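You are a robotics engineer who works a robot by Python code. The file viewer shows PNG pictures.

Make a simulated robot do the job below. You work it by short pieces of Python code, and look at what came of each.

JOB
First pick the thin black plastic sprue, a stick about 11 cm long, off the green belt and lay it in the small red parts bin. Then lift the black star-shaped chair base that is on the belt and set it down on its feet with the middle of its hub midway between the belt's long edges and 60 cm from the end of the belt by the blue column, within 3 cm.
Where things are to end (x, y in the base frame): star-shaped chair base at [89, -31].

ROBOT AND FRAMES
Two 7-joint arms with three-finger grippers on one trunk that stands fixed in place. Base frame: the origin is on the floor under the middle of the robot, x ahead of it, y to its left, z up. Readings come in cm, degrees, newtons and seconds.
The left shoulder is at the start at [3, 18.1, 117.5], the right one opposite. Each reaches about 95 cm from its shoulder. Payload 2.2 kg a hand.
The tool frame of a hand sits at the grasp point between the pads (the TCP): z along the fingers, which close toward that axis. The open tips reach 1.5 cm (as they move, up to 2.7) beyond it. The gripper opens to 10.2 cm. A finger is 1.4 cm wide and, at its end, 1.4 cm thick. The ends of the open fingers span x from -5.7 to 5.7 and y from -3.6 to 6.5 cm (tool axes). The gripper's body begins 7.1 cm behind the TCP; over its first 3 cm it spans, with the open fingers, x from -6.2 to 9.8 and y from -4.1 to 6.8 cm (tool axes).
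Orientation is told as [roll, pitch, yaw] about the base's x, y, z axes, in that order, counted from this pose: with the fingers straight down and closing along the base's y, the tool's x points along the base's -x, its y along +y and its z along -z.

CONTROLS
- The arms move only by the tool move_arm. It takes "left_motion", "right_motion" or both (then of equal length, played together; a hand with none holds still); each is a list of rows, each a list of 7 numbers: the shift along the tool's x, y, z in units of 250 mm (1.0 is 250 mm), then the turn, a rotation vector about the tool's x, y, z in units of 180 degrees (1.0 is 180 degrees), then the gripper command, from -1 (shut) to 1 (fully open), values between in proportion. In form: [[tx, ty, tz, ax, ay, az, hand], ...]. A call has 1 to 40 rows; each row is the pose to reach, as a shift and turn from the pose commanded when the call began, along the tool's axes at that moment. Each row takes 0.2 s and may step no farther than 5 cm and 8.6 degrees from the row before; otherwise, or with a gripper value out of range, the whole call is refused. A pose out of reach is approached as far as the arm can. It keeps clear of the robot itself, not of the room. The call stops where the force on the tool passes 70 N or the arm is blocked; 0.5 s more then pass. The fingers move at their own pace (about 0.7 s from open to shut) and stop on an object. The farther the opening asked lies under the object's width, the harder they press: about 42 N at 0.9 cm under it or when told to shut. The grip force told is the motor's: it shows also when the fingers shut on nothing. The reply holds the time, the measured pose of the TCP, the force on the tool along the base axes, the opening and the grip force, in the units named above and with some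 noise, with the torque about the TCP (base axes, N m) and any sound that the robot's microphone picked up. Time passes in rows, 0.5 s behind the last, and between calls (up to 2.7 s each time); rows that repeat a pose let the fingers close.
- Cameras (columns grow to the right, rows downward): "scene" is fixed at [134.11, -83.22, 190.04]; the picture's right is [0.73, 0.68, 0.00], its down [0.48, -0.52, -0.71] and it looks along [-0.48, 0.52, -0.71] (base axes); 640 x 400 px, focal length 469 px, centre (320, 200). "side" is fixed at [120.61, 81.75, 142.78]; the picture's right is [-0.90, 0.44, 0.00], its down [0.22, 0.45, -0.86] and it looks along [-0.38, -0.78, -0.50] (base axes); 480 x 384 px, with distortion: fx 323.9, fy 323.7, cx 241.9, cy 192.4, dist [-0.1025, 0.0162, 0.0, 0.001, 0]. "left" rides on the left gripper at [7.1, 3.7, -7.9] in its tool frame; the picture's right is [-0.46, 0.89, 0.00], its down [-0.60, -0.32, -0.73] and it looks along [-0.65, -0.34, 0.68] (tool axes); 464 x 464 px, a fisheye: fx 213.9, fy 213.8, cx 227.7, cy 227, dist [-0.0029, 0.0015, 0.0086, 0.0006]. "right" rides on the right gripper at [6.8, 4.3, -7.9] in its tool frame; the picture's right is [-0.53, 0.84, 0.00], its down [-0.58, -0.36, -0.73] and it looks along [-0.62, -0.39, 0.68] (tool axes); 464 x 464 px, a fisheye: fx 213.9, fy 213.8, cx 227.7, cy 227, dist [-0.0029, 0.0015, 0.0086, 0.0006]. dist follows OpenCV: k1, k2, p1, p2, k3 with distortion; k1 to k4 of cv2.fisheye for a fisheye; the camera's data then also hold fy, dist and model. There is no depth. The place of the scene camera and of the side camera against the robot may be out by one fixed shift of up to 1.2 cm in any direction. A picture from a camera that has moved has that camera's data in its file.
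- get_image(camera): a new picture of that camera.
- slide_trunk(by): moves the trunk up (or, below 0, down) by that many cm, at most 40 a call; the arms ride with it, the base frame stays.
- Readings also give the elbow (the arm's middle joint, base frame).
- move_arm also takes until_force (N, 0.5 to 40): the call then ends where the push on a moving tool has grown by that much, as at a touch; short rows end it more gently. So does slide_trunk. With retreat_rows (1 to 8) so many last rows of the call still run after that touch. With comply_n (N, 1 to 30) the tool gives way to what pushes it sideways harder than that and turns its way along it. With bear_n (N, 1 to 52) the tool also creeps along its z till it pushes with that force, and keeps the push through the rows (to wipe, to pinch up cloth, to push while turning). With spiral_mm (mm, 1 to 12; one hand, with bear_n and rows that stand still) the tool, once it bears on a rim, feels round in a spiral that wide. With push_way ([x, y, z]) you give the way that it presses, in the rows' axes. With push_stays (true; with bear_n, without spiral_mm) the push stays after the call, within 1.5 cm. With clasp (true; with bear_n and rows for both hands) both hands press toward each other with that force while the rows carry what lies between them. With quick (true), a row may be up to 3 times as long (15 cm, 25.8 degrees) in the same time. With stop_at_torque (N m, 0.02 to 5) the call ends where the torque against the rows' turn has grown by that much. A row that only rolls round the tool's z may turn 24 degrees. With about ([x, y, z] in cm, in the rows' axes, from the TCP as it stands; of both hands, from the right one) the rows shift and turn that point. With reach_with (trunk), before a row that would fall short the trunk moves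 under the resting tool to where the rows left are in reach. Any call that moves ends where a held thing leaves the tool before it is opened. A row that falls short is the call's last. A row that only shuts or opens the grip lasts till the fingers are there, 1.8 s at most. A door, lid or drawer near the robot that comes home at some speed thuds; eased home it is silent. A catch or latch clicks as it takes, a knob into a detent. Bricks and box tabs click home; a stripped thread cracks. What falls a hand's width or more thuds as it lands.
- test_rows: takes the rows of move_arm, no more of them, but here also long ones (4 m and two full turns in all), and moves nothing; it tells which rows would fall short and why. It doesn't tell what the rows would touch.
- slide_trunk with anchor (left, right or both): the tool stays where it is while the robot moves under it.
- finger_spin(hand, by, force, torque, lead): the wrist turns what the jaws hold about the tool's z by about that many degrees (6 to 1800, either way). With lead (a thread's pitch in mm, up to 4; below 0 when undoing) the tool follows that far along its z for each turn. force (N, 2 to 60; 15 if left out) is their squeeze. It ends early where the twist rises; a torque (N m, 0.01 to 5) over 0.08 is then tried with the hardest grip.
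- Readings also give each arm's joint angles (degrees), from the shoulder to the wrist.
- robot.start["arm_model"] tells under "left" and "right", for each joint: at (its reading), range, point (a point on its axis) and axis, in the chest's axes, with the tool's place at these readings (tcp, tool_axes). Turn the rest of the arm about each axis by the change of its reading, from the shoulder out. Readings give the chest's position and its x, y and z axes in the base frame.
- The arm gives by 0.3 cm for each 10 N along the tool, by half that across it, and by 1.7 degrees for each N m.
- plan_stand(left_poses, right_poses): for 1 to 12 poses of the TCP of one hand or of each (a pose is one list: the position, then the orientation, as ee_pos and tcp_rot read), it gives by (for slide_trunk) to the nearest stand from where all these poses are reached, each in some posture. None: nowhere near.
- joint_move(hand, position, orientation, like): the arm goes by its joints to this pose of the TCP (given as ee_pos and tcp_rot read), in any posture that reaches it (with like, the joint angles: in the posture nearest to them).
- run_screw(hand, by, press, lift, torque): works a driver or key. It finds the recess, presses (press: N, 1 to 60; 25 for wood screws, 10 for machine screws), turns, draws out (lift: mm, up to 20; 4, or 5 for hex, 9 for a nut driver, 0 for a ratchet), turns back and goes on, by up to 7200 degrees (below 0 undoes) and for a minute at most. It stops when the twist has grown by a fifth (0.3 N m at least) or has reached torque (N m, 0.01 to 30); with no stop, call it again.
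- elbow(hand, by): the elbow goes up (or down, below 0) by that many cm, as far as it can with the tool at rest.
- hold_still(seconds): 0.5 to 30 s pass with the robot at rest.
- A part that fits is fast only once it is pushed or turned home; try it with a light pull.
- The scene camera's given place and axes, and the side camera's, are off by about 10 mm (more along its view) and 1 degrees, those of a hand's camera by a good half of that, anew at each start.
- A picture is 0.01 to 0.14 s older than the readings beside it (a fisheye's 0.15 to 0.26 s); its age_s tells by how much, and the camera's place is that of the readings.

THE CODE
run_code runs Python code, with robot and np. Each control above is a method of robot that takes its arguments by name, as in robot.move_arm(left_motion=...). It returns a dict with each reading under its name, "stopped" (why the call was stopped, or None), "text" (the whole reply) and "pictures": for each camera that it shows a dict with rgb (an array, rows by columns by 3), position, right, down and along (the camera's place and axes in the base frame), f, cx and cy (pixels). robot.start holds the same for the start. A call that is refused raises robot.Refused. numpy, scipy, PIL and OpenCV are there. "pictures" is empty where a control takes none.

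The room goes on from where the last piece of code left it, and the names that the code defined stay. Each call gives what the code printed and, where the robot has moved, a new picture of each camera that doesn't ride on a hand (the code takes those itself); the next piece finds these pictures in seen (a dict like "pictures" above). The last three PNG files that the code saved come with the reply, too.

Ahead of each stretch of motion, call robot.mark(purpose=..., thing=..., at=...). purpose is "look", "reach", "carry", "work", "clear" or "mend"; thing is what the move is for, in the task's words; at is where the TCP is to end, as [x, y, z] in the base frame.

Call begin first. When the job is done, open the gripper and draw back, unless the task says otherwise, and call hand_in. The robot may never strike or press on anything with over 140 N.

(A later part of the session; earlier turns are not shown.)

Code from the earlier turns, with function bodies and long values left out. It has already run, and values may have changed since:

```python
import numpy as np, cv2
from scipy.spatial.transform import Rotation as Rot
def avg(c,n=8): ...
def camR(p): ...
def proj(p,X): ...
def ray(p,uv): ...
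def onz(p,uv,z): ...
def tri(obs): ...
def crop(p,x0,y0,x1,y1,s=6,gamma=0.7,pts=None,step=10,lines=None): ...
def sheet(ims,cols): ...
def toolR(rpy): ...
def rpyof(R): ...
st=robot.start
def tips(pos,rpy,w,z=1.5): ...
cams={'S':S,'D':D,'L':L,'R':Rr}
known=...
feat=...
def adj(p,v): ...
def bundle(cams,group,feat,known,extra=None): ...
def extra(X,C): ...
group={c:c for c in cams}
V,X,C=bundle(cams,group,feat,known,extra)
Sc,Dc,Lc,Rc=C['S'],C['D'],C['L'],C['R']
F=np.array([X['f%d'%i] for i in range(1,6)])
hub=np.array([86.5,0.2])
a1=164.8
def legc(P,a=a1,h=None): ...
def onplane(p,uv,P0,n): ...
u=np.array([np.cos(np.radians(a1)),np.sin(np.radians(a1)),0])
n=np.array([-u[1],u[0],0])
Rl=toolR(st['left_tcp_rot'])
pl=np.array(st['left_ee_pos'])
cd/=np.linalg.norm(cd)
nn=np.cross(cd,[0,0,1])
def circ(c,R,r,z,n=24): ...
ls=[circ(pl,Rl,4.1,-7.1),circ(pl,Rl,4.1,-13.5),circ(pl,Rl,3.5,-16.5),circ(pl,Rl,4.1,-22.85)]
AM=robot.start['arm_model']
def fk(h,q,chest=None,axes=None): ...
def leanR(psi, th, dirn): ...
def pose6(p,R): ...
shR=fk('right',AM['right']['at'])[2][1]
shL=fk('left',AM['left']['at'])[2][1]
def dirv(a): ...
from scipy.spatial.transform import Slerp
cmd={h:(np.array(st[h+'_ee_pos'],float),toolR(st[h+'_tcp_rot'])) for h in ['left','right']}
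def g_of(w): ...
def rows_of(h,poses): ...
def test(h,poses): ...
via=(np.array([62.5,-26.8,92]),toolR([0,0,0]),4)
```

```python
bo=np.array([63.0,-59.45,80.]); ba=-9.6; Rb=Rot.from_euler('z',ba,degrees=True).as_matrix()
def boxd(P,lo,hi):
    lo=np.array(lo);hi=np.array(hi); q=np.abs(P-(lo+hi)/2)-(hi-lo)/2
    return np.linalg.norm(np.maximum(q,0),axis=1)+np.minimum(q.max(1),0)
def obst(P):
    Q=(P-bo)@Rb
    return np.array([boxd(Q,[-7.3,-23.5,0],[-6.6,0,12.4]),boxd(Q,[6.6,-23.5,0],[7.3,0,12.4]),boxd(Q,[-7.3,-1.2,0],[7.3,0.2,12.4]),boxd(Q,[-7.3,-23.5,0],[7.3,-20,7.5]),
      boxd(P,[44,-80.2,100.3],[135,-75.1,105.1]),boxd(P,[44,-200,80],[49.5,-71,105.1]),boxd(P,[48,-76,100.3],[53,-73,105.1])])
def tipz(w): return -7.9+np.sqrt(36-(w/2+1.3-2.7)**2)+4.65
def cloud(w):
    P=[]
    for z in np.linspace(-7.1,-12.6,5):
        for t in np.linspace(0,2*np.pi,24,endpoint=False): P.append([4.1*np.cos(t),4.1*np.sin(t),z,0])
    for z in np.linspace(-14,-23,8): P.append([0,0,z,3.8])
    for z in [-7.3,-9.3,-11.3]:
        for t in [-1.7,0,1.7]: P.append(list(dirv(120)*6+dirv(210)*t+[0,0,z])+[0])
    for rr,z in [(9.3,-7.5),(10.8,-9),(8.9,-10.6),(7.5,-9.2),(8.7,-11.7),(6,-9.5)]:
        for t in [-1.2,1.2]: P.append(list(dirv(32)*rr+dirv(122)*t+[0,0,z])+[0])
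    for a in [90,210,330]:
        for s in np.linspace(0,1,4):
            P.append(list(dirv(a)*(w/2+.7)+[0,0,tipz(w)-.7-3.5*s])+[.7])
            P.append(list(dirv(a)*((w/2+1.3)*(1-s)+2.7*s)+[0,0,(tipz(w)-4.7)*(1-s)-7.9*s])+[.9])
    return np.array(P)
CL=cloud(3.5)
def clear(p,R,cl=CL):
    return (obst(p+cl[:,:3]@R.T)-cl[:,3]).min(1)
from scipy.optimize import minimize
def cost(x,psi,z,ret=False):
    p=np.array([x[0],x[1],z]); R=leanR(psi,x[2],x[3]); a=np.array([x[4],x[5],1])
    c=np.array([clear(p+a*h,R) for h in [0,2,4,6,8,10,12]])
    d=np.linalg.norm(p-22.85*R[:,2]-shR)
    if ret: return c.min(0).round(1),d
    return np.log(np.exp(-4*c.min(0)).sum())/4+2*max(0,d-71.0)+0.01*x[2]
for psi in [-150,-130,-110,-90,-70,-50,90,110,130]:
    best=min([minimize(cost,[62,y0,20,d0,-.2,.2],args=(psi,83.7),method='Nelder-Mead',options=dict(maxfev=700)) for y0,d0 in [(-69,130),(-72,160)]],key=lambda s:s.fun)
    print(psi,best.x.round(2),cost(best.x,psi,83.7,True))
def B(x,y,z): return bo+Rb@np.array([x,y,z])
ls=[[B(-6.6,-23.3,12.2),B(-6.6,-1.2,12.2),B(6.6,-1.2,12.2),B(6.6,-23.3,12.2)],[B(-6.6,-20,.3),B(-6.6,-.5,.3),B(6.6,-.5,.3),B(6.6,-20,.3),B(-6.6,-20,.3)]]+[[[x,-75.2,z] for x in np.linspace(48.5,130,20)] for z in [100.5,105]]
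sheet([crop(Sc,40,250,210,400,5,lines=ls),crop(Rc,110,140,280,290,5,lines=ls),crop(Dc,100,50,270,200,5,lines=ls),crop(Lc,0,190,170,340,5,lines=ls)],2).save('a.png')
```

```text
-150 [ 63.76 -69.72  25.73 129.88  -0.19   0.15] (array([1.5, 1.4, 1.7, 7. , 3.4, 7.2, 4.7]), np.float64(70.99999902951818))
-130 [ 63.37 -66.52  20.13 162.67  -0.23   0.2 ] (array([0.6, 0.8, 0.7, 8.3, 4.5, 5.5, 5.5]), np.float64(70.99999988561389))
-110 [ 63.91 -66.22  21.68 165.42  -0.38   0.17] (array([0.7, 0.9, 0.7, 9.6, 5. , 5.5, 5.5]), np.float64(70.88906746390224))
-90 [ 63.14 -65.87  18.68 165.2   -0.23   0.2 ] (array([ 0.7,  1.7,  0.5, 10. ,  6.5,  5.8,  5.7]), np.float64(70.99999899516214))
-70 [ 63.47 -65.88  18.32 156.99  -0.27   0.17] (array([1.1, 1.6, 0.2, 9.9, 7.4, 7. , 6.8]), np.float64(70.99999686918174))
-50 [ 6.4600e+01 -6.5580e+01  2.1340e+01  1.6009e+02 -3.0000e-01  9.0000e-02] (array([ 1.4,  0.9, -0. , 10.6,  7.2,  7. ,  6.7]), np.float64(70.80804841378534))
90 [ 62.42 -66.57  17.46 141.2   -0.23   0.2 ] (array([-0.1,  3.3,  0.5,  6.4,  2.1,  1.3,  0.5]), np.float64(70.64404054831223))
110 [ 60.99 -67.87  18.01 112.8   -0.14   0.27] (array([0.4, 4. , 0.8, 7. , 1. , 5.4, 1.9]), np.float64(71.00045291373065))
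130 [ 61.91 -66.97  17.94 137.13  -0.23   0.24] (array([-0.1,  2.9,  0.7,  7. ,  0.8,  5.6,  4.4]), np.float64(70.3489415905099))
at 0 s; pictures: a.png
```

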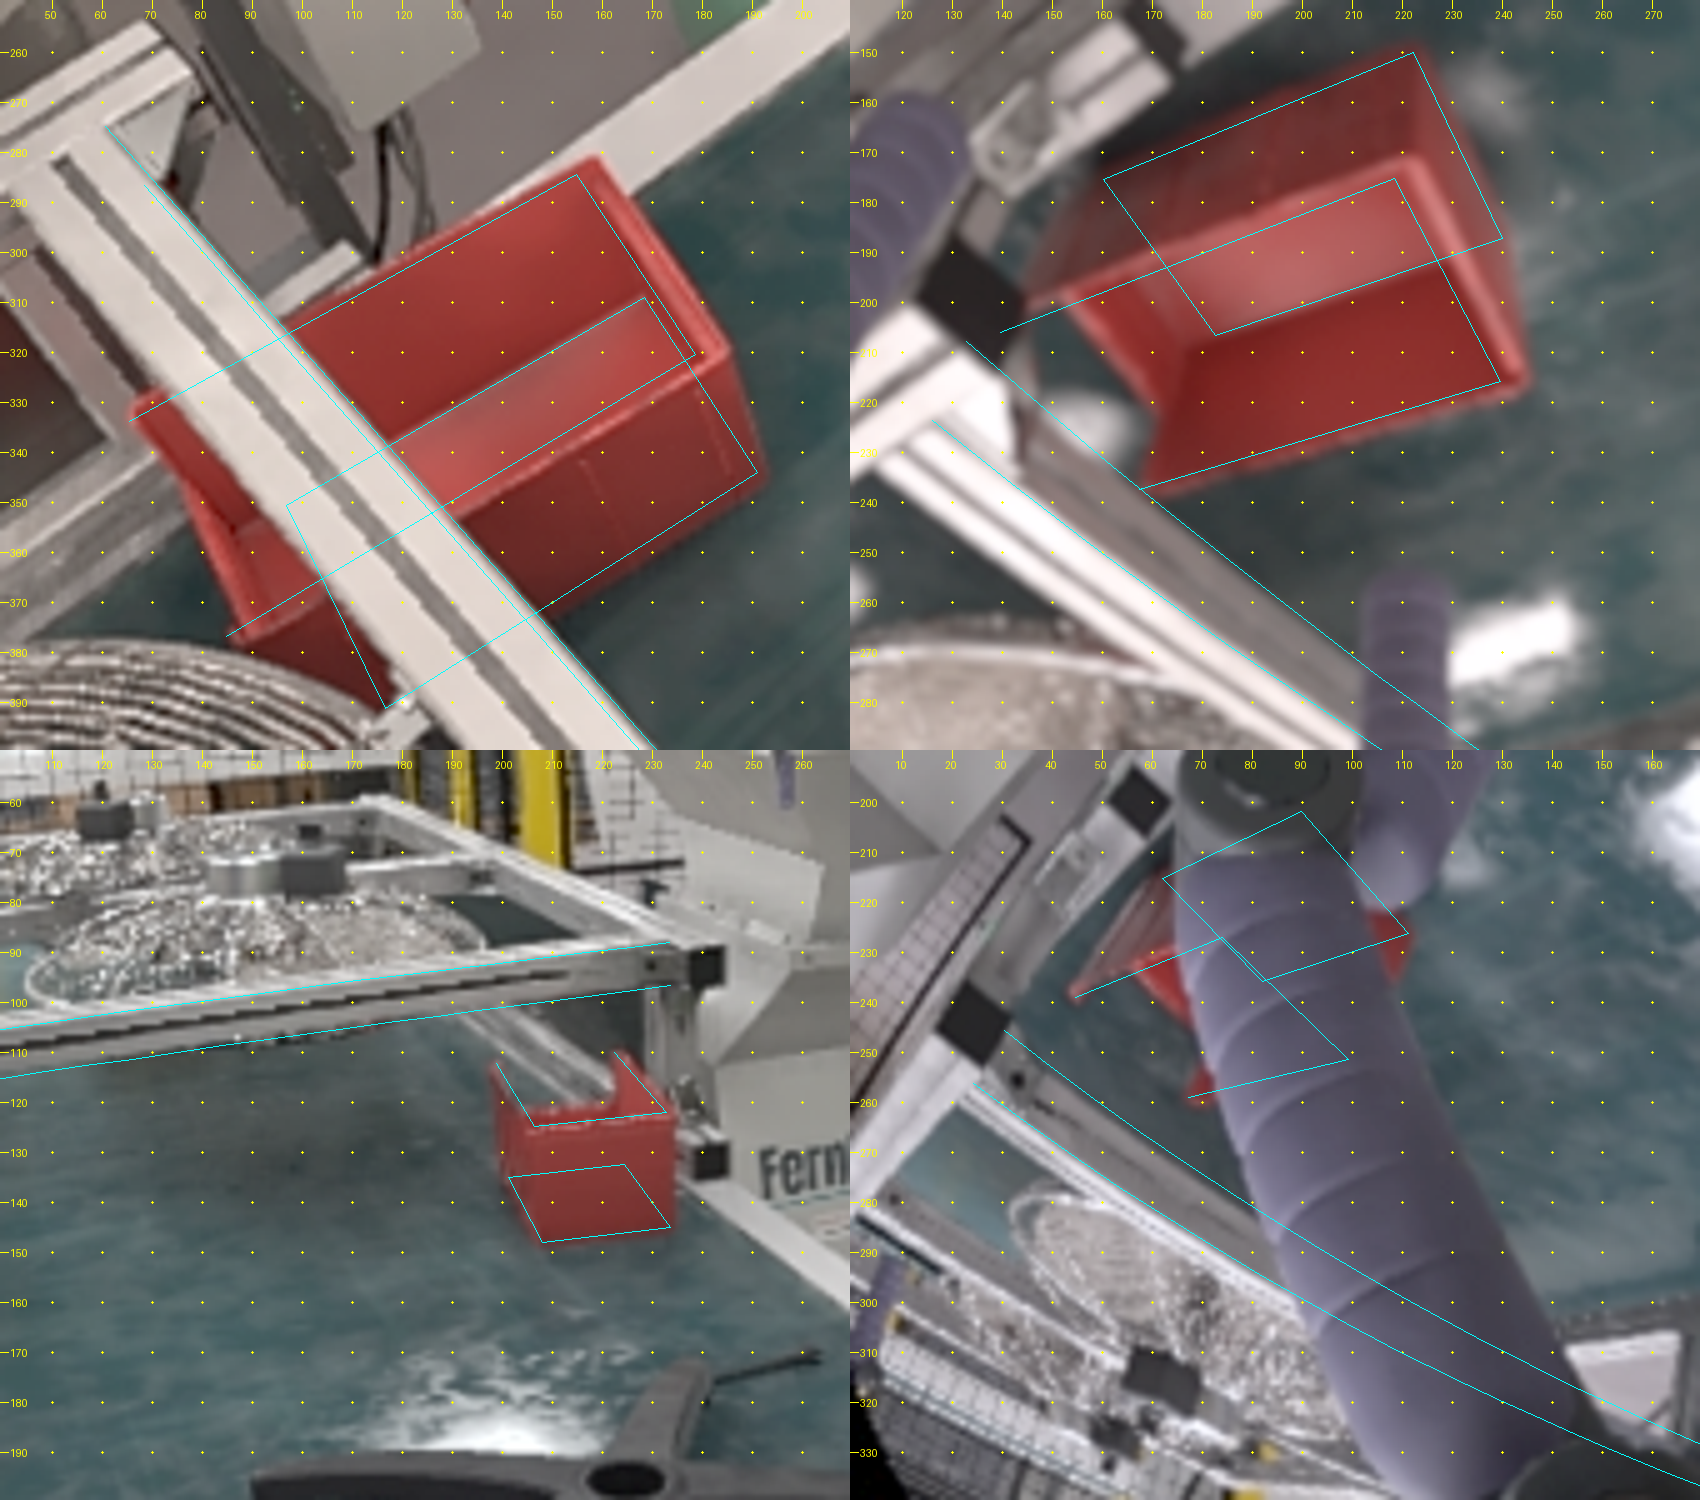

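```python
for psi in [-175,-165,-155]:
  for z in [83.8,84.3]:
    best=minimize(cost,[63.5,-69,23,135,-.2,.2],args=(psi,z),method='Nelder-Mead',options=dict(maxfev=700))
    print(psi,z,best.x.round(2),cost(best.x,psi,z,True))
a2=a1+72
goal=np.array([89.3,-30.9])
def grips(h,rot,dz=0,d1=16.5,t1=35,d2=11.5,t2=33):
    pl=np.r_[h,86.0+dz]+dirv(a1+rot)*d1; Rl=leanR(a1+rot-180,t1,a1+rot)
    pr=np.r_[h,86.8+dz]+dirv(a2+rot)*d2; Rr_=leanR(a2+rot,t2,a2+rot)
    return (pl-0.85*Rl[:,1],Rl),(pr-0.9*Rr_[:,1],Rr_)
for h,rot in [(hub,0),(goal,-15),(goal,-20),(goal,-25),(goal,-28)]:
    (pl,Rl),(pr,Rr_)=grips(h,rot)
    print(h,rot,np.linalg.norm(pl-22.85*Rl[:,2]-shL).round(1),np.linalg.norm(pr-22.85*Rr_[:,2]-shR).round(1))
seq=[grips(hub,0,10),grips(hub,0),grips(hub,0,6),grips((hub+goal)/2,-12.5,6),grips(goal,-25,6),grips(goal,-25,0)]
print(robot.test_rows(left_motion=rows_of('left',[(*s[0],6) for s in seq]),right_motion=rows_of('right',[(*s[1],6) for s in seq]))['text'])
```

```text
-175 83.8 [ 6.3300e+01 -6.9290e+01  2.3920e+01  1.2836e+02 -2.3000e-01  7.0000e-02] (array([1.3, 1.6, 1.6, 6.8, 2.8, 4.6, 2.7]), np.float64(70.99999999760777))
-175 84.3 [ 63.05 -69.31  23.36 125.86  -0.17   0.28] (array([1.6, 1.9, 1.8, 6.8, 4.3, 6.2, 4.7]), np.float64(70.99999960120205))
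-165 83.8 [ 63.32 -70.22  26.8  121.88  -0.22   0.22] (array([1.5, 1.7, 1.7, 6. , 3.6, 5.9, 4. ]), np.float64(70.99999937427772))
-165 84.3 [ 63.25 -69.12  23.2  128.44  -0.25   0.23] (array([1.6, 2. , 1.8, 7.2, 3.9, 5.7, 4.2]), np.float64(70.99999973276147))
-155 83.8 [ 63.68 -70.02  26.4  127.36  -0.18   0.2 ] (array([1.5, 1.6, 1.8, 6.5, 3.5, 7.1, 4.8]), np.float64(70.9999999978603))
-155 84.3 [ 63.57 -69.1   23.59 131.87  -0.23   0.17] (array([1.6, 1.9, 1.8, 7.5, 3.6, 6.5, 4.3]), np.float64(70.99999999964078))
[86.5  0.2] 0 57.1 70.5
[ 89.3 -30.9] -15 70.6 74.2
[ 89.3 -30.9] -20 70.7 72.4
[ 89.3 -30.9] -25 71.1 70.7
[ 89.3 -30.9] -28 71.5 69.8
every row is in reach
at 0 s; pictures: scene, side
```

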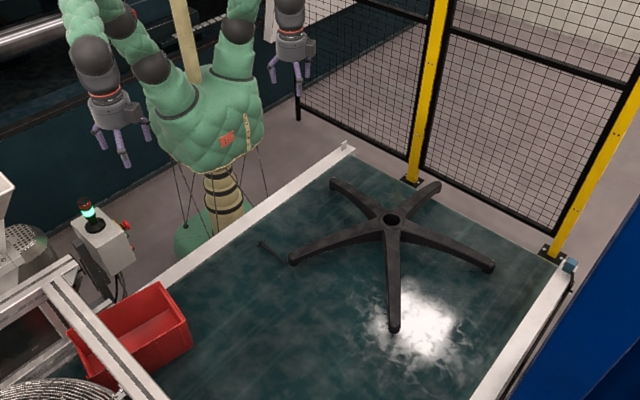

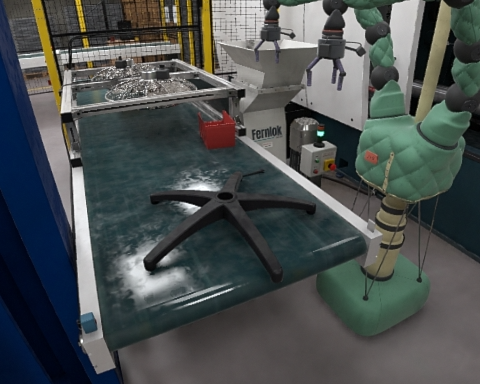

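```python
from scipy.interpolate import PchipInterpolator
wid={'left':10.2,'right':10.2}
def path(h,wps,n,ts=None,ease=True):
    # wps: (p,R,w) after the present commanded pose; smooth curve through them in n rows
    P=np.array([cmd[h][0]]+[w[0] for w in wps],float); Rs=Rot.from_matrix([cmd[h][1]]+[w[1] for w in wps]); W=[wid[h]]+[w[2] for w in wps]
    if ts is None:
        d=[max(np.linalg.norm(P[i+1]-P[i]),np.degrees((Rs[i].inv()*Rs[i+1]).magnitude())*0.55,0.3) for i in range(len(wps))]
        ts=np.cumsum(d)/sum(d)
    ts=np.r_[0,ts]; ts[-1]=1; t=np.arange(1,n+1)/n
    s=np.clip(t-0.6*np.sin(2*np.pi*t)/(2*np.pi),0,1) if ease else t
    return list(zip(PchipInterpolator(ts,P)(s),Slerp(ts,Rs)(s).as_matrix(),np.interp(s,ts,W)))
def steps(h,poses):
    ps=[(cmd[h][0],cmd[h][1])]+[p[:2] for p in poses]
    return (max(np.linalg.norm(a[0]-b[0]) for a,b in zip(ps,ps[1:])).round(2),max(np.degrees(Rot.from_matrix(a[1].T@b[1]).magnitude()) for a,b in zip(ps,ps[1:])).round(2))
def go(left=None,right=None,check=True,**kw):
    a={h+'_motion':rows_of(h,p) for h,p in [('left',left),('right',right)] if p is not None}
    if check:
        t=robot.test_rows(**a)['text']
        if 'every row is in reach' not in t: raise RuntimeError(t)
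    r=robot.move_arm(**a,**kw)
    for h,p in [('left',left),('right',right)]:
        if p is not None:
            wid[h]=p[-1][2]
            cmd[h]=(np.array(p[-1][0],float),p[-1][1]) if r['stopped'] is None else (np.array(r[h+'_ee_pos'],float),toolR(r[h+'_tcp_rot']))
    print(r['text']); return r
Rs_=toolR([0,0,-60]); pre=np.array([62.5,-26.0,89.0])
pp=path('right',[(np.array([60.5,-28.3,97.]),toolR([0,0,-53]),4.2),(pre,Rs_,4.2)],17)
print(steps('right',pp))
robot.mark(purpose='reach',thing='thin black plastic sprue',at=[62.5,-26.0,82.8])
r1=go(right=pp)
H1=avg('right',6); S1=avg('scene',4); D1=avg('side',4); L1=avg('left',4)
spr=[X['shead'],X['stip']]
T=tips(r1['right_ee_pos'],r1['right_tcp_rot'],r1['right_width'],tipz(r1['right_width']))
crop(adj(H1,V['R']),100,60,360,300,6,pts=spr+T).save('a.png')
sheet([crop(adj(S1,V['S']),210,170,320,280,7,pts=spr+T),crop(adj(D1,V['D']),200,90,310,200,7,pts=spr+T),crop(adj(L1,V['L']),100,130,210,240,7,pts=spr+T)],2).save('b.png')
```

```text
(np.float64(4.34), np.float64(6.09))
clock: 5.0
left_ee_pos: [49.48, -0.72, 122.31]
left_tcp_rot: [0.0, 0.1, -0.1]
left_wrist_force: [-0.7, 0.1, -0.4]
left_ft_torque: [0.01, 0.0, 0.02]
left_width: 10.0
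left_finger_force: 0.1
left_joint angles: [-30.6, 24.9, 5.4, 85.0, -17.8, 75.7, 36.6]
left_elbow: [20.75, 18.9, 150.59]
right_ee_pos: [62.52, -25.93, 89.0]
right_tcp_rot: [-0.1, 0.1, -60.0]
right_wrist_force: [0.0, 0.9, 0.5]
right_ft_torque: [-0.01, 0.03, 0.03]
right_width: 4.08
right_finger_force: 0.1
right_joint angles: [8.7, 42.0, 25.3, 63.9, -26.9, 48.7, 69.3]
right_elbow: [33.73, -28.78, 132.44]
right joints allow a turn about the tool's z of: [100.0, -240.0]
trunk travel left (down, up): [-25.9, 28.1]
chest position: [0.47, -0.09, 117.34]
chest axes: [[1.0, 0.0, -0.0035], [0.0, 1.0, 0.0008], [0.0035, -0.0008, 1.0]]
at 5 s; pictures: scene, side, a.png, b.png
```

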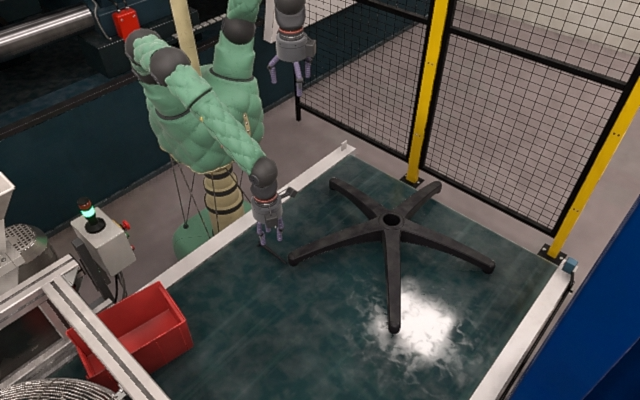

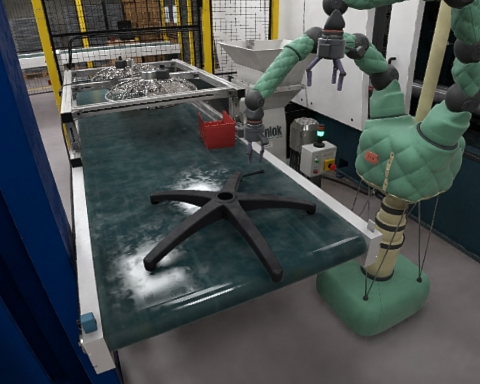

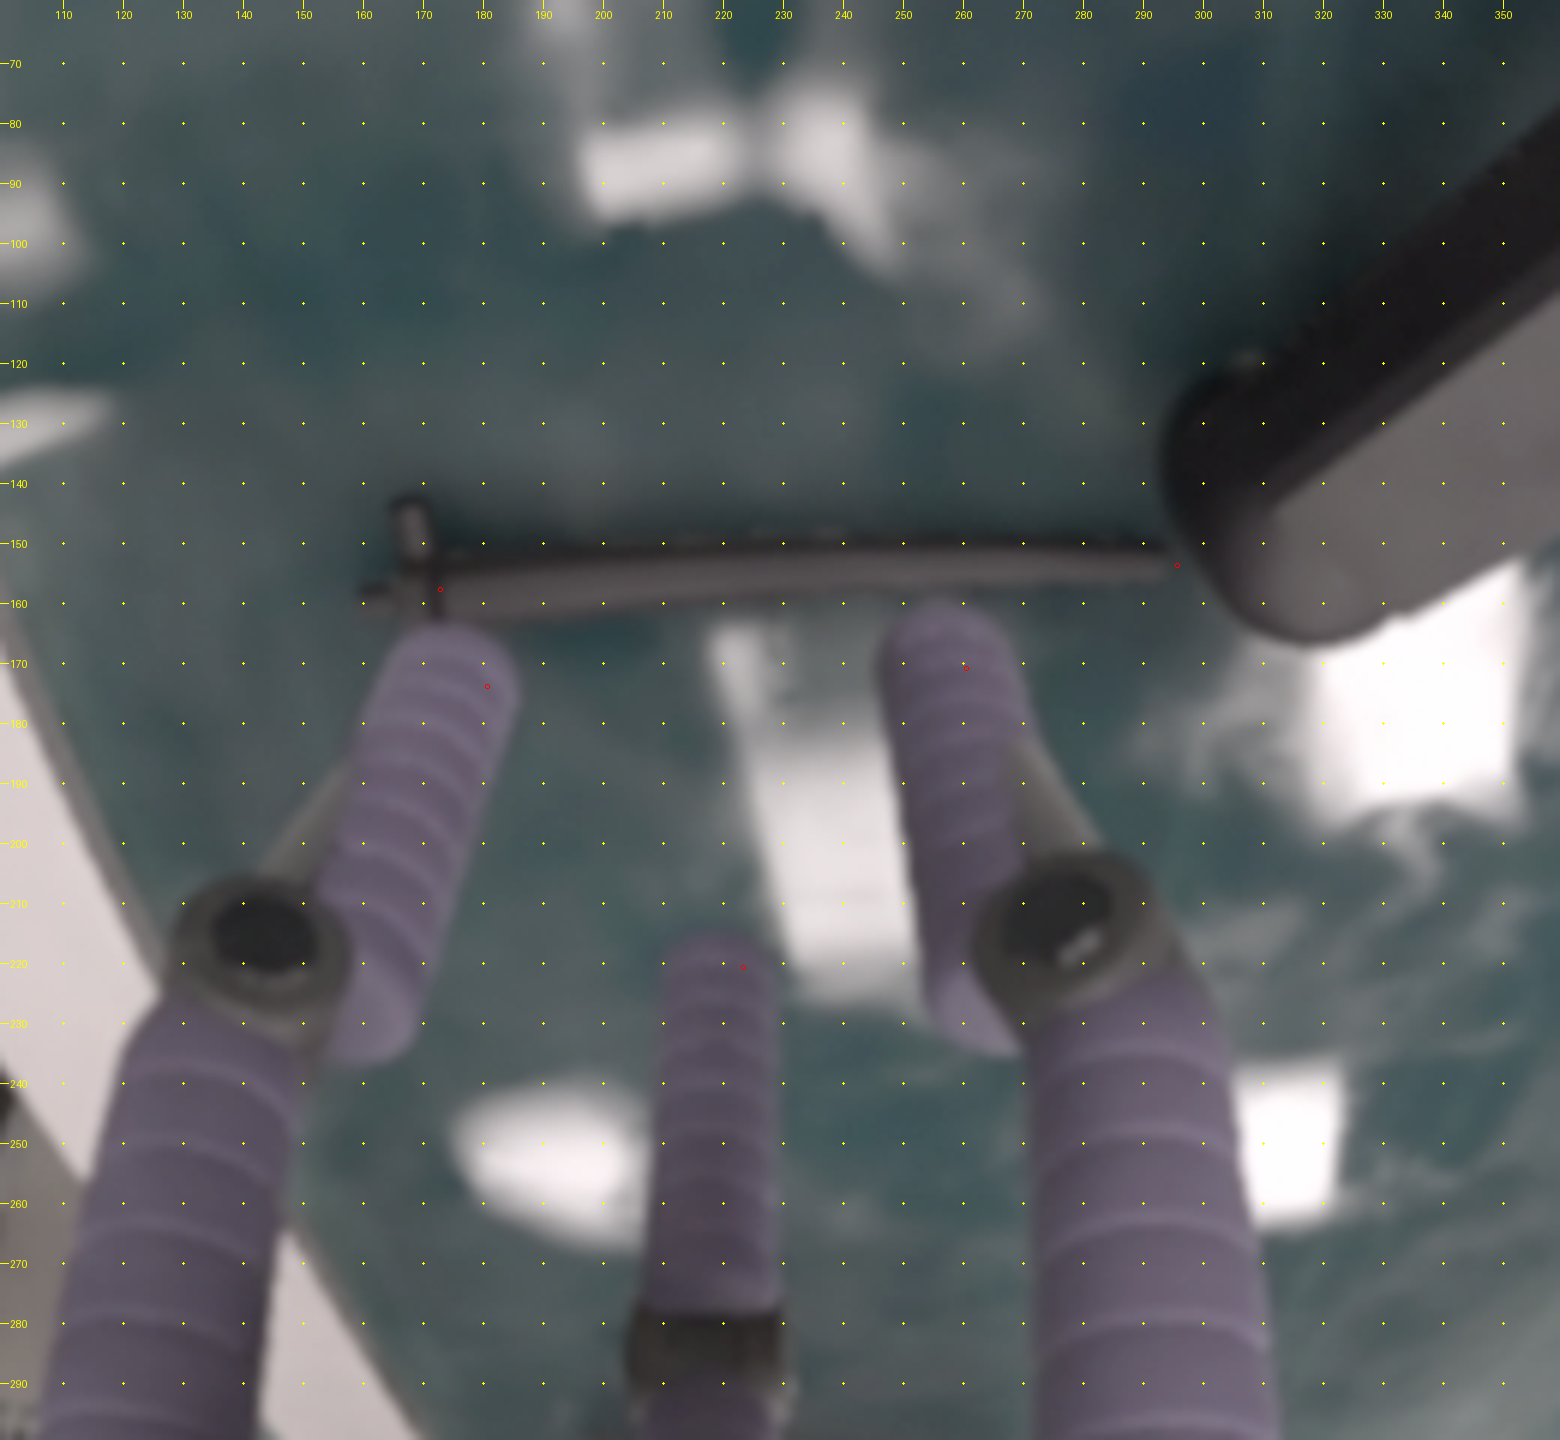

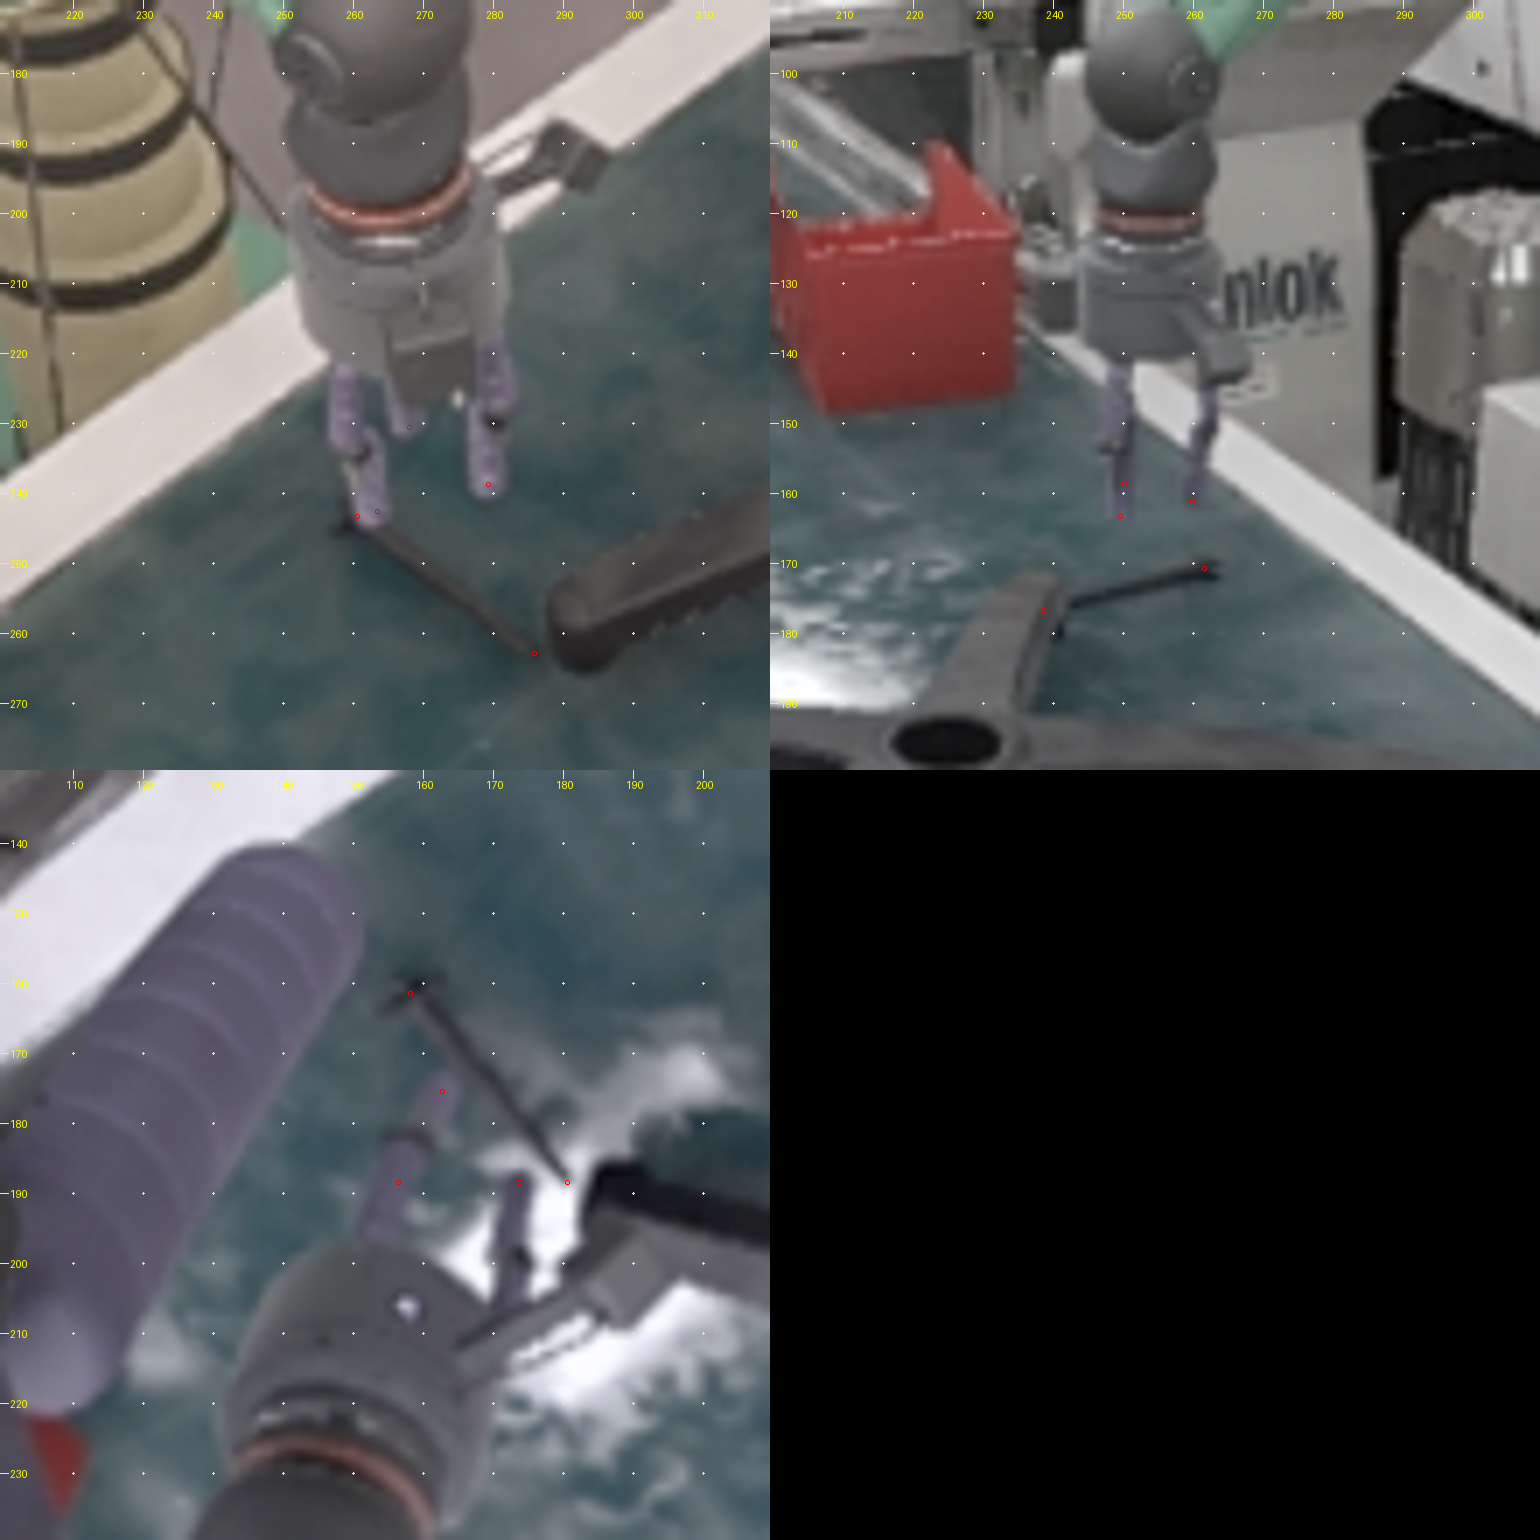

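```python
cams['H1']=H1; group['H1']='R'
feat['shead']['H1']=(169.5,158); feat['stip']['H1']=(293.5,152.8); feat['f2']['H1']=(322,152)
known+=[('H1',T[0],(256.5,169.5),1.5),('H1',T[1],(220,220.5),1.5),('H1',T[2],(175,174),1.5),
('S',T[0],(279,239)),('S',T[1],(262.5,243)),('S',T[2],(267.3,230.3)),('D',T[0],(249.7,163.3)),('D',T[2],(260.3,161.3))]
V,X,C=bundle(cams,group,feat,known,extra)
Sc,Dc,Lc,Rc=C['S'],C['D'],C['L'],C['R']
```

```text
D [ 0.65 -0.44  0.13  0.29  0.3  -0.2 ]
L [-0.03  0.31 -0.02  0.   -0.35  0.15]
R [ 0.56  0.03  0.01 -0.03 -0.44  0.13]
S [ 0.16  0.15 -0.04 -0.76 -0.48 -0.8 ]
hub [86.5  0.3 90.2] {'S': [0.0, -0.1], 'D': [0.3, -0.0], 'L': [0.3, 0.2], 'R': [-0.7, 0.0]}
shead [ 58.1 -26.4  80.7] {'S': [0.5, 0.2], 'D': [-0.4, -0.2], 'L': [-0.6, 0.1], 'R': [-0.1, -0.8], 'H1': [0.1, -0.1]}
stip [ 69.  -26.4  80.3] {'S': [-0.3, -0.3], 'L': [0.1, 0.1], 'H1': [0.1, 0.0]}
nri [50.4 29.3 80.7] {'S': [0.2, 0.4], 'D': [-0.2, 0.1], 'L': [0.1, -0.4]}
nro [45.4 29.3 80.6] {'S': [-1.3, -0.4], 'D': [0.3, -0.0], 'L': [0.2, 0.7]}
fri [129.2  29.3  80.7] {'S': [0.1, 0.1], 'D': [0.1, 0.0]}
fro [133.5  29.3  80.7] {'S': [0.5, 0.2], 'D': [0.4, -0.1]}
b1 [ 56.  -58.   92.2] {'S': [0.4, -0.3], 'D': [0.2, 0.9], 'R': [-0.5, 0.3]}
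b2 [ 70.4 -60.4  92.2] {'S': [0.1, 0.2], 'D': [0.9, -0.0], 'R': [0.0, 0.3]}
b2b [ 70.  -60.8  80.1] {'S': [-0.0, -0.1], 'D': [-0.3, -0.1]}
b1b [ 56.1 -58.3  80.1] {'D': [0.1, 0.3], 'R': [-0.1, 0.1]}
b3 [ 52.4 -80.9  92.6] {'S': [0.1, 0.1], 'D': [0.2, -0.1], 'L': [-0.1, 0.0]}
b4 [ 66.  -83.3  92.5] {'S': [-0.3, -0.0], 'D': [0.3, -0.1], 'R': [0.2, 0.0], 'L': [0.5, -0.1]}
c1 [ 13.8 -59.   72.3] {'S': [-0.1, -0.2], 'D': [-0.3, 0.4]}
c2 [ 13.8 -49.1  72.3] {'S': [-0.0, 0.2], 'D': [0.3, 0.3]}
c3 [ -3.8 -49.1  72.2] {'S': [0.1, 0.1], 'D': [0.1, -0.5]}
c4 [ -3.9 -59.2  72.2] {'S': [-0.1, -0.4], 'D': [-0.5, 0.1]}
sens [131.3  25.7  84.6] {'S': [-0.6, 0.0], 'D': [-0.3, 0.2], 'R': [0.3, 0.5]}
fr1 [ 44.1 -71.  105.2] {'S': [0.0, 0.0], 'D': [0.0, -0.0]}
fr2 [ 48.6 -71.  105. ] {'S': [-0.1, -0.1], 'D': [-0.2, 0.2]}
f1 [57.8  8.  83.2] {'S': [0.3, -0.4], 'D': [-0.2, 0.1], 'L': [-0.3, -0.1]}
f2 [ 70.3 -24.7  83.1] {'S': [-0.1, 0.4], 'D': [-0.3, -0.2], 'L': [-0.1, 0.2], 'R': [0.5, -0.5], 'H1': [-0.0, -0.0]}
f3 [105.2 -23.1  83.1] {'S': [0.2, -0.1], 'D': [-0.3, -0.3], 'L': [-0.2, -0.5]}
f4 [114.3  10.8  83.2] {'S': [-0.1, 0.0], 'D': [0.1, 0.1], 'L': [0.0, 0.2]}
f5 [85.  29.8 83.2] {'S': [0.1, -0.1], 'D': [-0.3, -0.1], 'L': [0.1, -0.3]}
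[('S', [-0.1, 0.4]), ('S', [-0.4, -0.2]), ('S', [-0.0, 0.2]), ('S', [-0.1, 0.3]), ('S', [0.1, -0.3]), ('S', [-0.1, 0.3]), ('D', [0.1, -0.3]), ('D', [0.3, -0.1]), ('D', [0.2, -0.3]), ('D', [-0.3, -0.1]), ('D', [0.2, -0.3]), ('H1', [-0.4, 0.8]), ('H1', [-0.4, 0.1]), ('H1', [1.0, -0.5]), ('S', [0.0, -0.1]), ('S', [0.6, -0.2]), ('S', [0.5, 0.5]), ('D', [-0.1, 0.1]), ('D', [-0.4, -0.1])]
at 5 s; pictures: none, as the robot has not moved
```

```python
pp=[(np.array([62.6,-26.05,z]),Rs_,3.4) for z in [87.5,86,84.6,83.7,83.3,83.1,82.95,82.85,82.75,82.68]]
r=go(right=pp,until_force=4)
H2=avg('right',4)
crop(adj(H2,V['R']),100,100,360,300,5,pts=[X['shead'],X['stip']]).save('a.png')
```

```text
clock: 8.6
left_ee_pos: [49.48, -0.73, 122.31]
left_tcp_rot: [0.0, 0.1, -0.1]
left_wrist_force: [0.6, -0.5, 0.1]
left_ft_torque: [0.01, -0.04, 0.01]
left_width: 10.0
left_finger_force: 0.1
left_joint angles: [-30.6, 24.9, 5.4, 85.0, -17.8, 75.7, 36.6]
left_elbow: [20.75, 18.9, 150.59]
right_ee_pos: [62.75, -25.99, 82.82]
right_tcp_rot: [-0.2, 0.1, -60.0]
right_wrist_force: [-0.3, -0.5, 0.7]
right_ft_torque: [0.02, 0.0, -0.02]
right_width: 3.2
right_finger_force: 0.1
right_joint angles: [10.7, 48.9, 26.0, 59.8, -28.5, 45.0, 69.6]
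right_elbow: [35.83, -28.33, 128.16]
right joints allow a turn about the tool's z of: [100.0, -240.0]
trunk travel left (down, up): [-25.9, 28.1]
chest position: [0.47, -0.09, 117.34]
chest axes: [[1.0, 0.0, -0.0036], [0.0, 1.0, 0.0008], [0.0036, -0.0008, 1.0]]
at 9 s; pictures: scene, side, a.png
```

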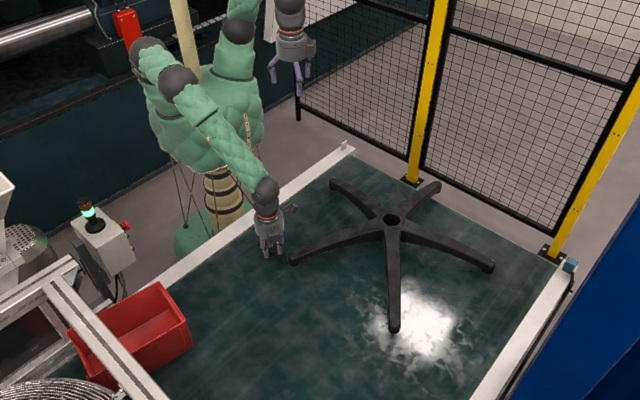

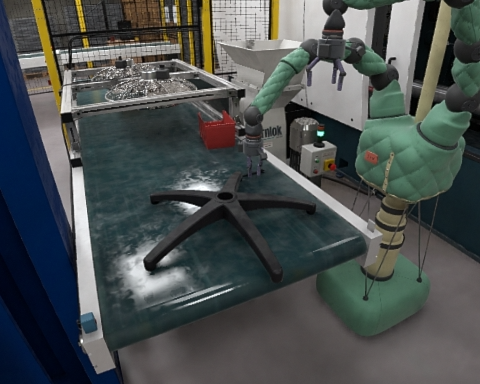

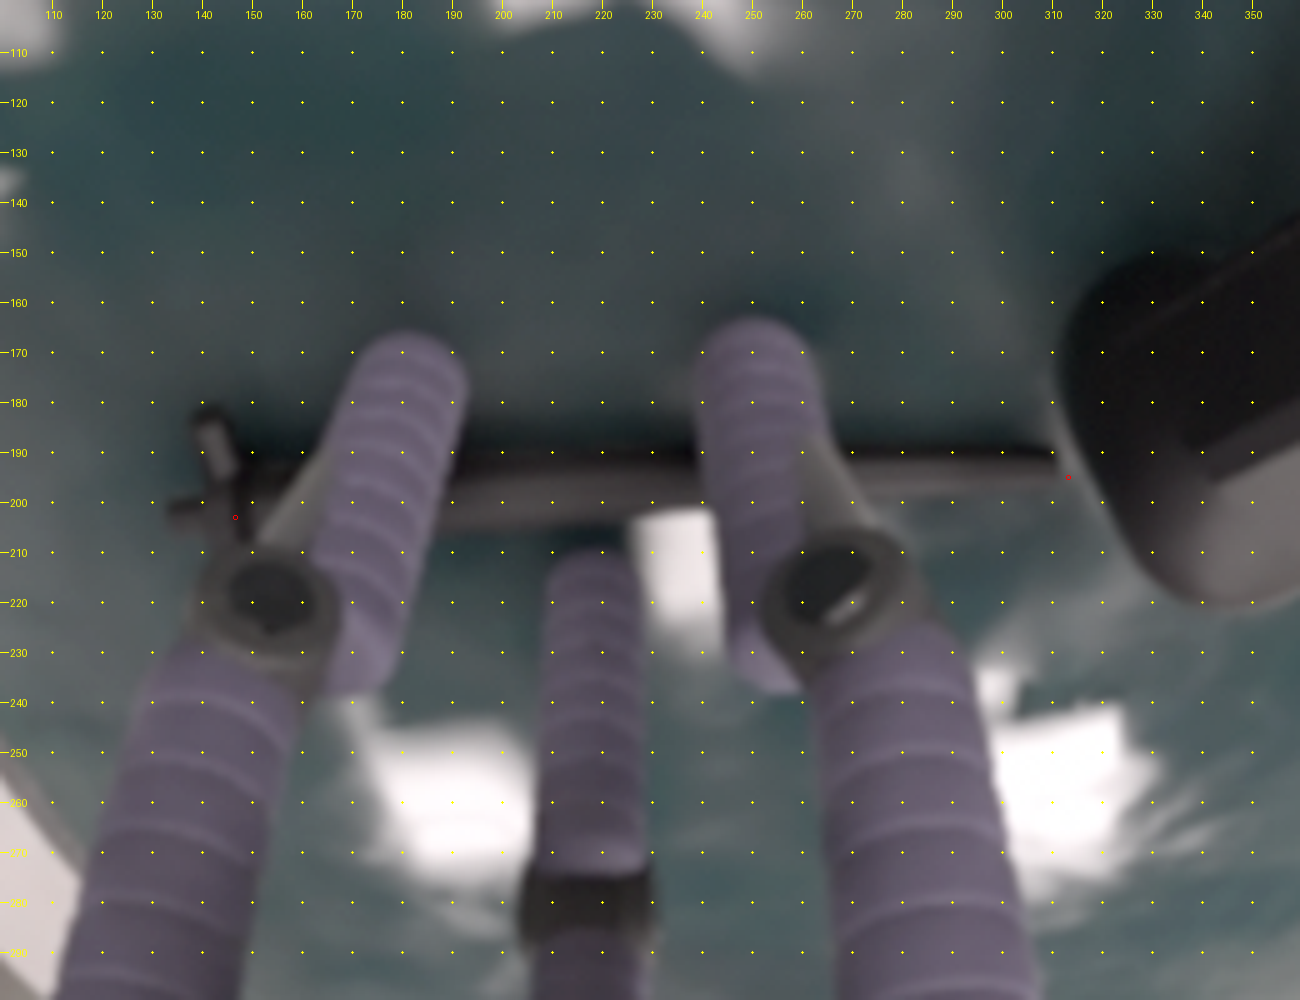

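```python
print(tri([(adj(H1,V['R']),(293.5,152.8)),(adj(H2,V['R']),(311,193))]),tri([(adj(H1,V['R']),(167.8,143.5)),(adj(H2,V['R']),(141.5,183.3))]))
r=go(right=[(cmd['right'][0],Rs_,0)])
H3=avg('right',4)
crop(adj(H3,V['R']),100,100,360,300,5,pts=[X['shead'],X['stip']]).save('a.png')
```

```text
(array([ 69.2 , -26.78,  79.56]), [array([-0.4,  0.2]), array([ 0.5, -0.2])]) (array([ 58.08, -25.12,  80.27]), [array([-0.4, -0.3]), array([0.6, 0.4])])
clock: 9.3
left_ee_pos: [49.49, -0.72, 122.31]
left_tcp_rot: [0.0, 0.1, -0.1]
left_wrist_force: [-0.5, 1.3, -0.3]
left_mean force: [0.01, 0.07, -0.02]
left_ft_torque: [-0.02, -0.01, 0.01]
left_width: 10.0
left_finger_force: 0.0
left_joint angles: [-30.6, 24.9, 5.4, 85.0, -17.8, 75.7, 36.6]
left_elbow: [20.75, 18.9, 150.59]
right_ee_pos: [62.75, -26.01, 82.82]
right_tcp_rot: [0.0, -0.2, -60.1]
right_wrist_force: [-0.8, -0.7, 0.0]
right_mean force: [0.57, 0.01, 0.02]
right_ft_torque: [-0.04, 0.01, 0.01]
right_width: 1.29
right_finger_force: 41.7
right_joint angles: [10.7, 48.7, 26.1, 59.9, -28.8, 44.8, 69.9]
right_elbow: [35.83, -28.33, 128.16]
right joints allow a turn about the tool's z of: [100.0, -240.0]
trunk travel left (down, up): [-25.9, 28.1]
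chest position: [0.48, -0.09, 117.34]
chest axes: [[1.0, 0.0, -0.0036], [0.0, 1.0, 0.0008], [0.0036, -0.0008, 1.0]]
at 9 s; pictures: scene, side, a.png
```

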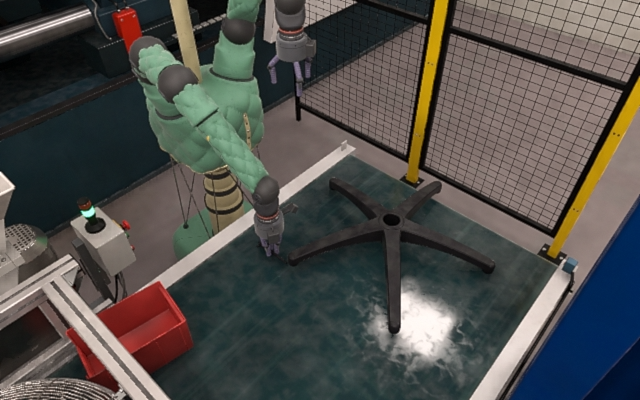

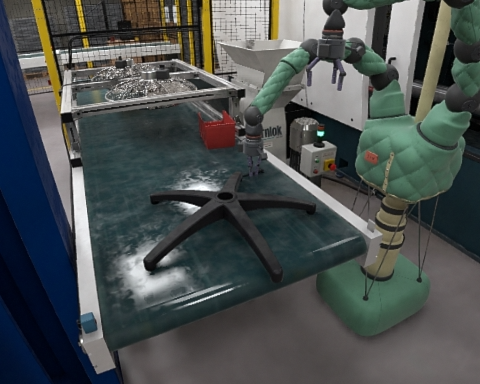

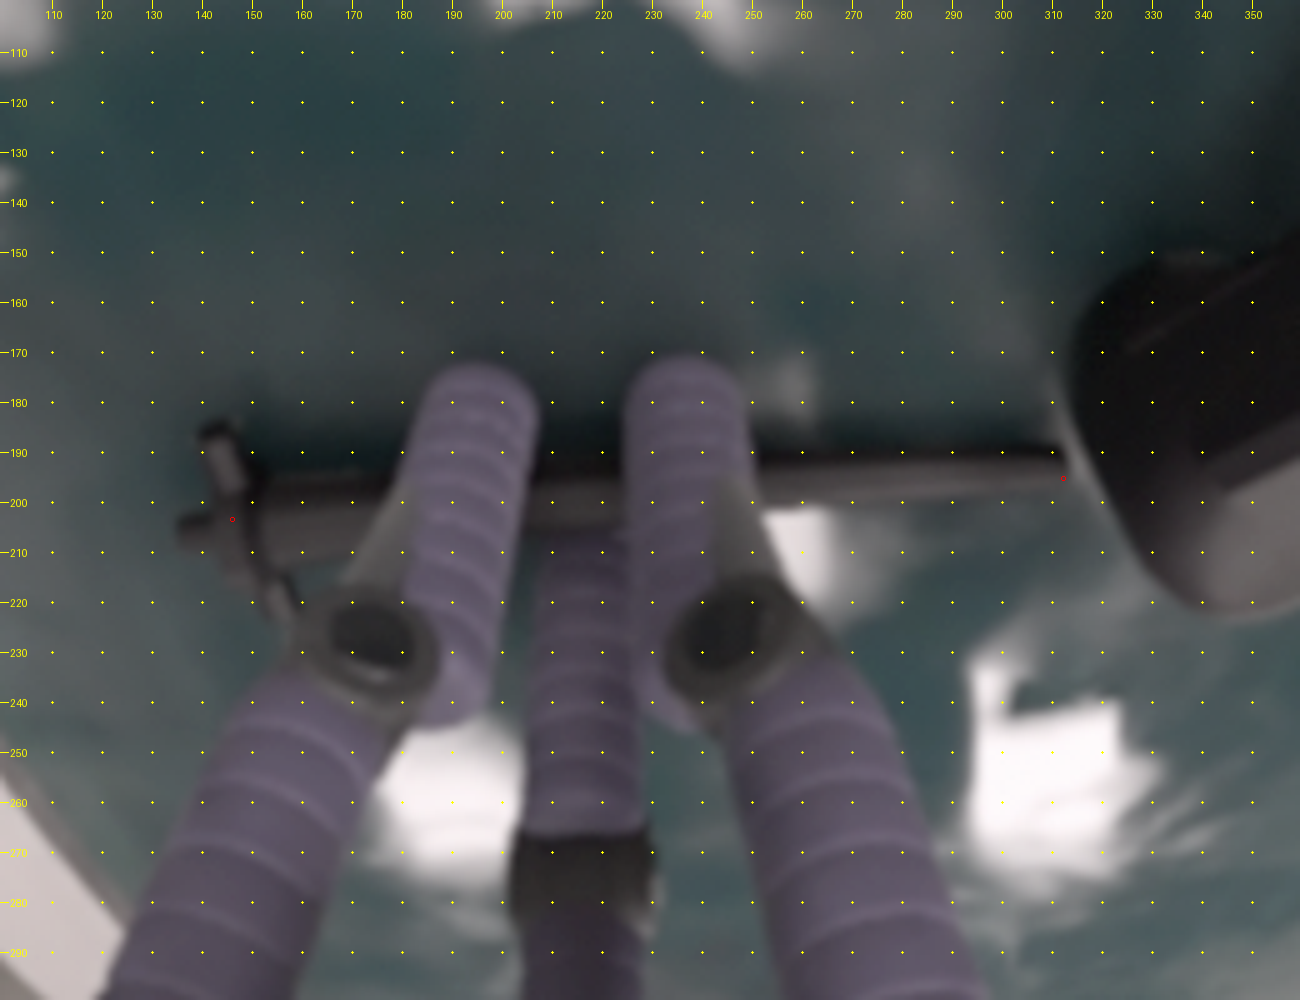

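```python
pg=np.array(r['right_ee_pos']); Rg=toolR(r['right_tcp_rot'])
sp=np.array([[57.3,-26.6,80.5,.3],[58.1,-26.6,80.55,.55],[58.1,-25.1,80.4,.2],[58.1,-28.1,80.6,.2],[63,-26.5,80.4,.4],[69.1,-26.4,80.25,.25]])
SP=np.c_[(sp[:,:3]-pg)@Rg,sp[:,3]]
Rbin=leanR(-162,24,130); pb=np.array([63.4,-69.2,84.2])
W=pb+SP[:,:3]@Rbin.T; print(((W-bo)@Rb).round(1),(W[:,2]-SP[:,3]).round(2),np.linalg.norm(pb-22.85*Rbin[:,2]-shR), (pb+CL[:,:3]@Rbin.T)[:,2].min()-.7)
pre=pb+np.array([-.23,.2,1])*12
wps=[(np.array([62.3,-26.8,88.]),toolR([0,0,-62]),0),(np.array([61.5,-38,98.5]),leanR(-100,7,130),0),(np.array([60.4,-60,100.5]),leanR(-155,22,130),0),(pre,Rbin,0)]
pp=path('right',wps,23)
print(steps('right',pp),test('right',pp))
for p,R,w in pp[10:]: print(p.round(1),clear(p,R).min().round(1),clear(p,R,SP).min().round(1))
print(test('right',pp+[(pb+np.array([-.23,.2,1])*h,Rbin,0) for h in [9,6,3,0,-.5]]),clear(pb,Rbin).round(1))
```

```text
[[  2.6  -4.9   0.5]
 [  2.5  -5.7   0.8]
 [  4.   -5.7   1.1]
 [  1.1  -5.7   0.3]
 [  2.3 -10.4   1.9]
 [  1.9 -16.3   3.3]] [80.23 80.23 80.92 80.14 81.49 83.06] 70.86575850350849 80.85130905614969
(np.float64(3.11), np.float64(8.33)) every row is in reach
[ 61.3 -40.5  99. ] 16.0 14.5
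[ 61.1 -43.5  99.4] 13.5 11.5
[ 60.9 -46.5  99.8] 11.0 8.8
[ 60.7 -49.6 100.1] 8.6 7.1
[ 60.6 -52.6 100.3] 6.7 6.7
[ 60.5 -55.3 100.4] 5.4 5.9
[ 60.4 -57.8 100.5] 4.9 5.4
[ 60.4 -59.9 100.5] 4.9 4.8
[ 60.4 -61.7 100. ] 4.8 3.7
[ 60.5 -63.3  99. ] 4.1 2.5
[ 60.5 -64.7  97.9] 3.7 1.5
[ 60.6 -65.8  97. ] 3.4 0.9
[ 60.6 -66.8  96.2] 3.3 1.5
every row is in reach [1.5 1.9 1.7 7.2 5.1 7.9 6.8]
at 9 s; pictures: scene, side
```

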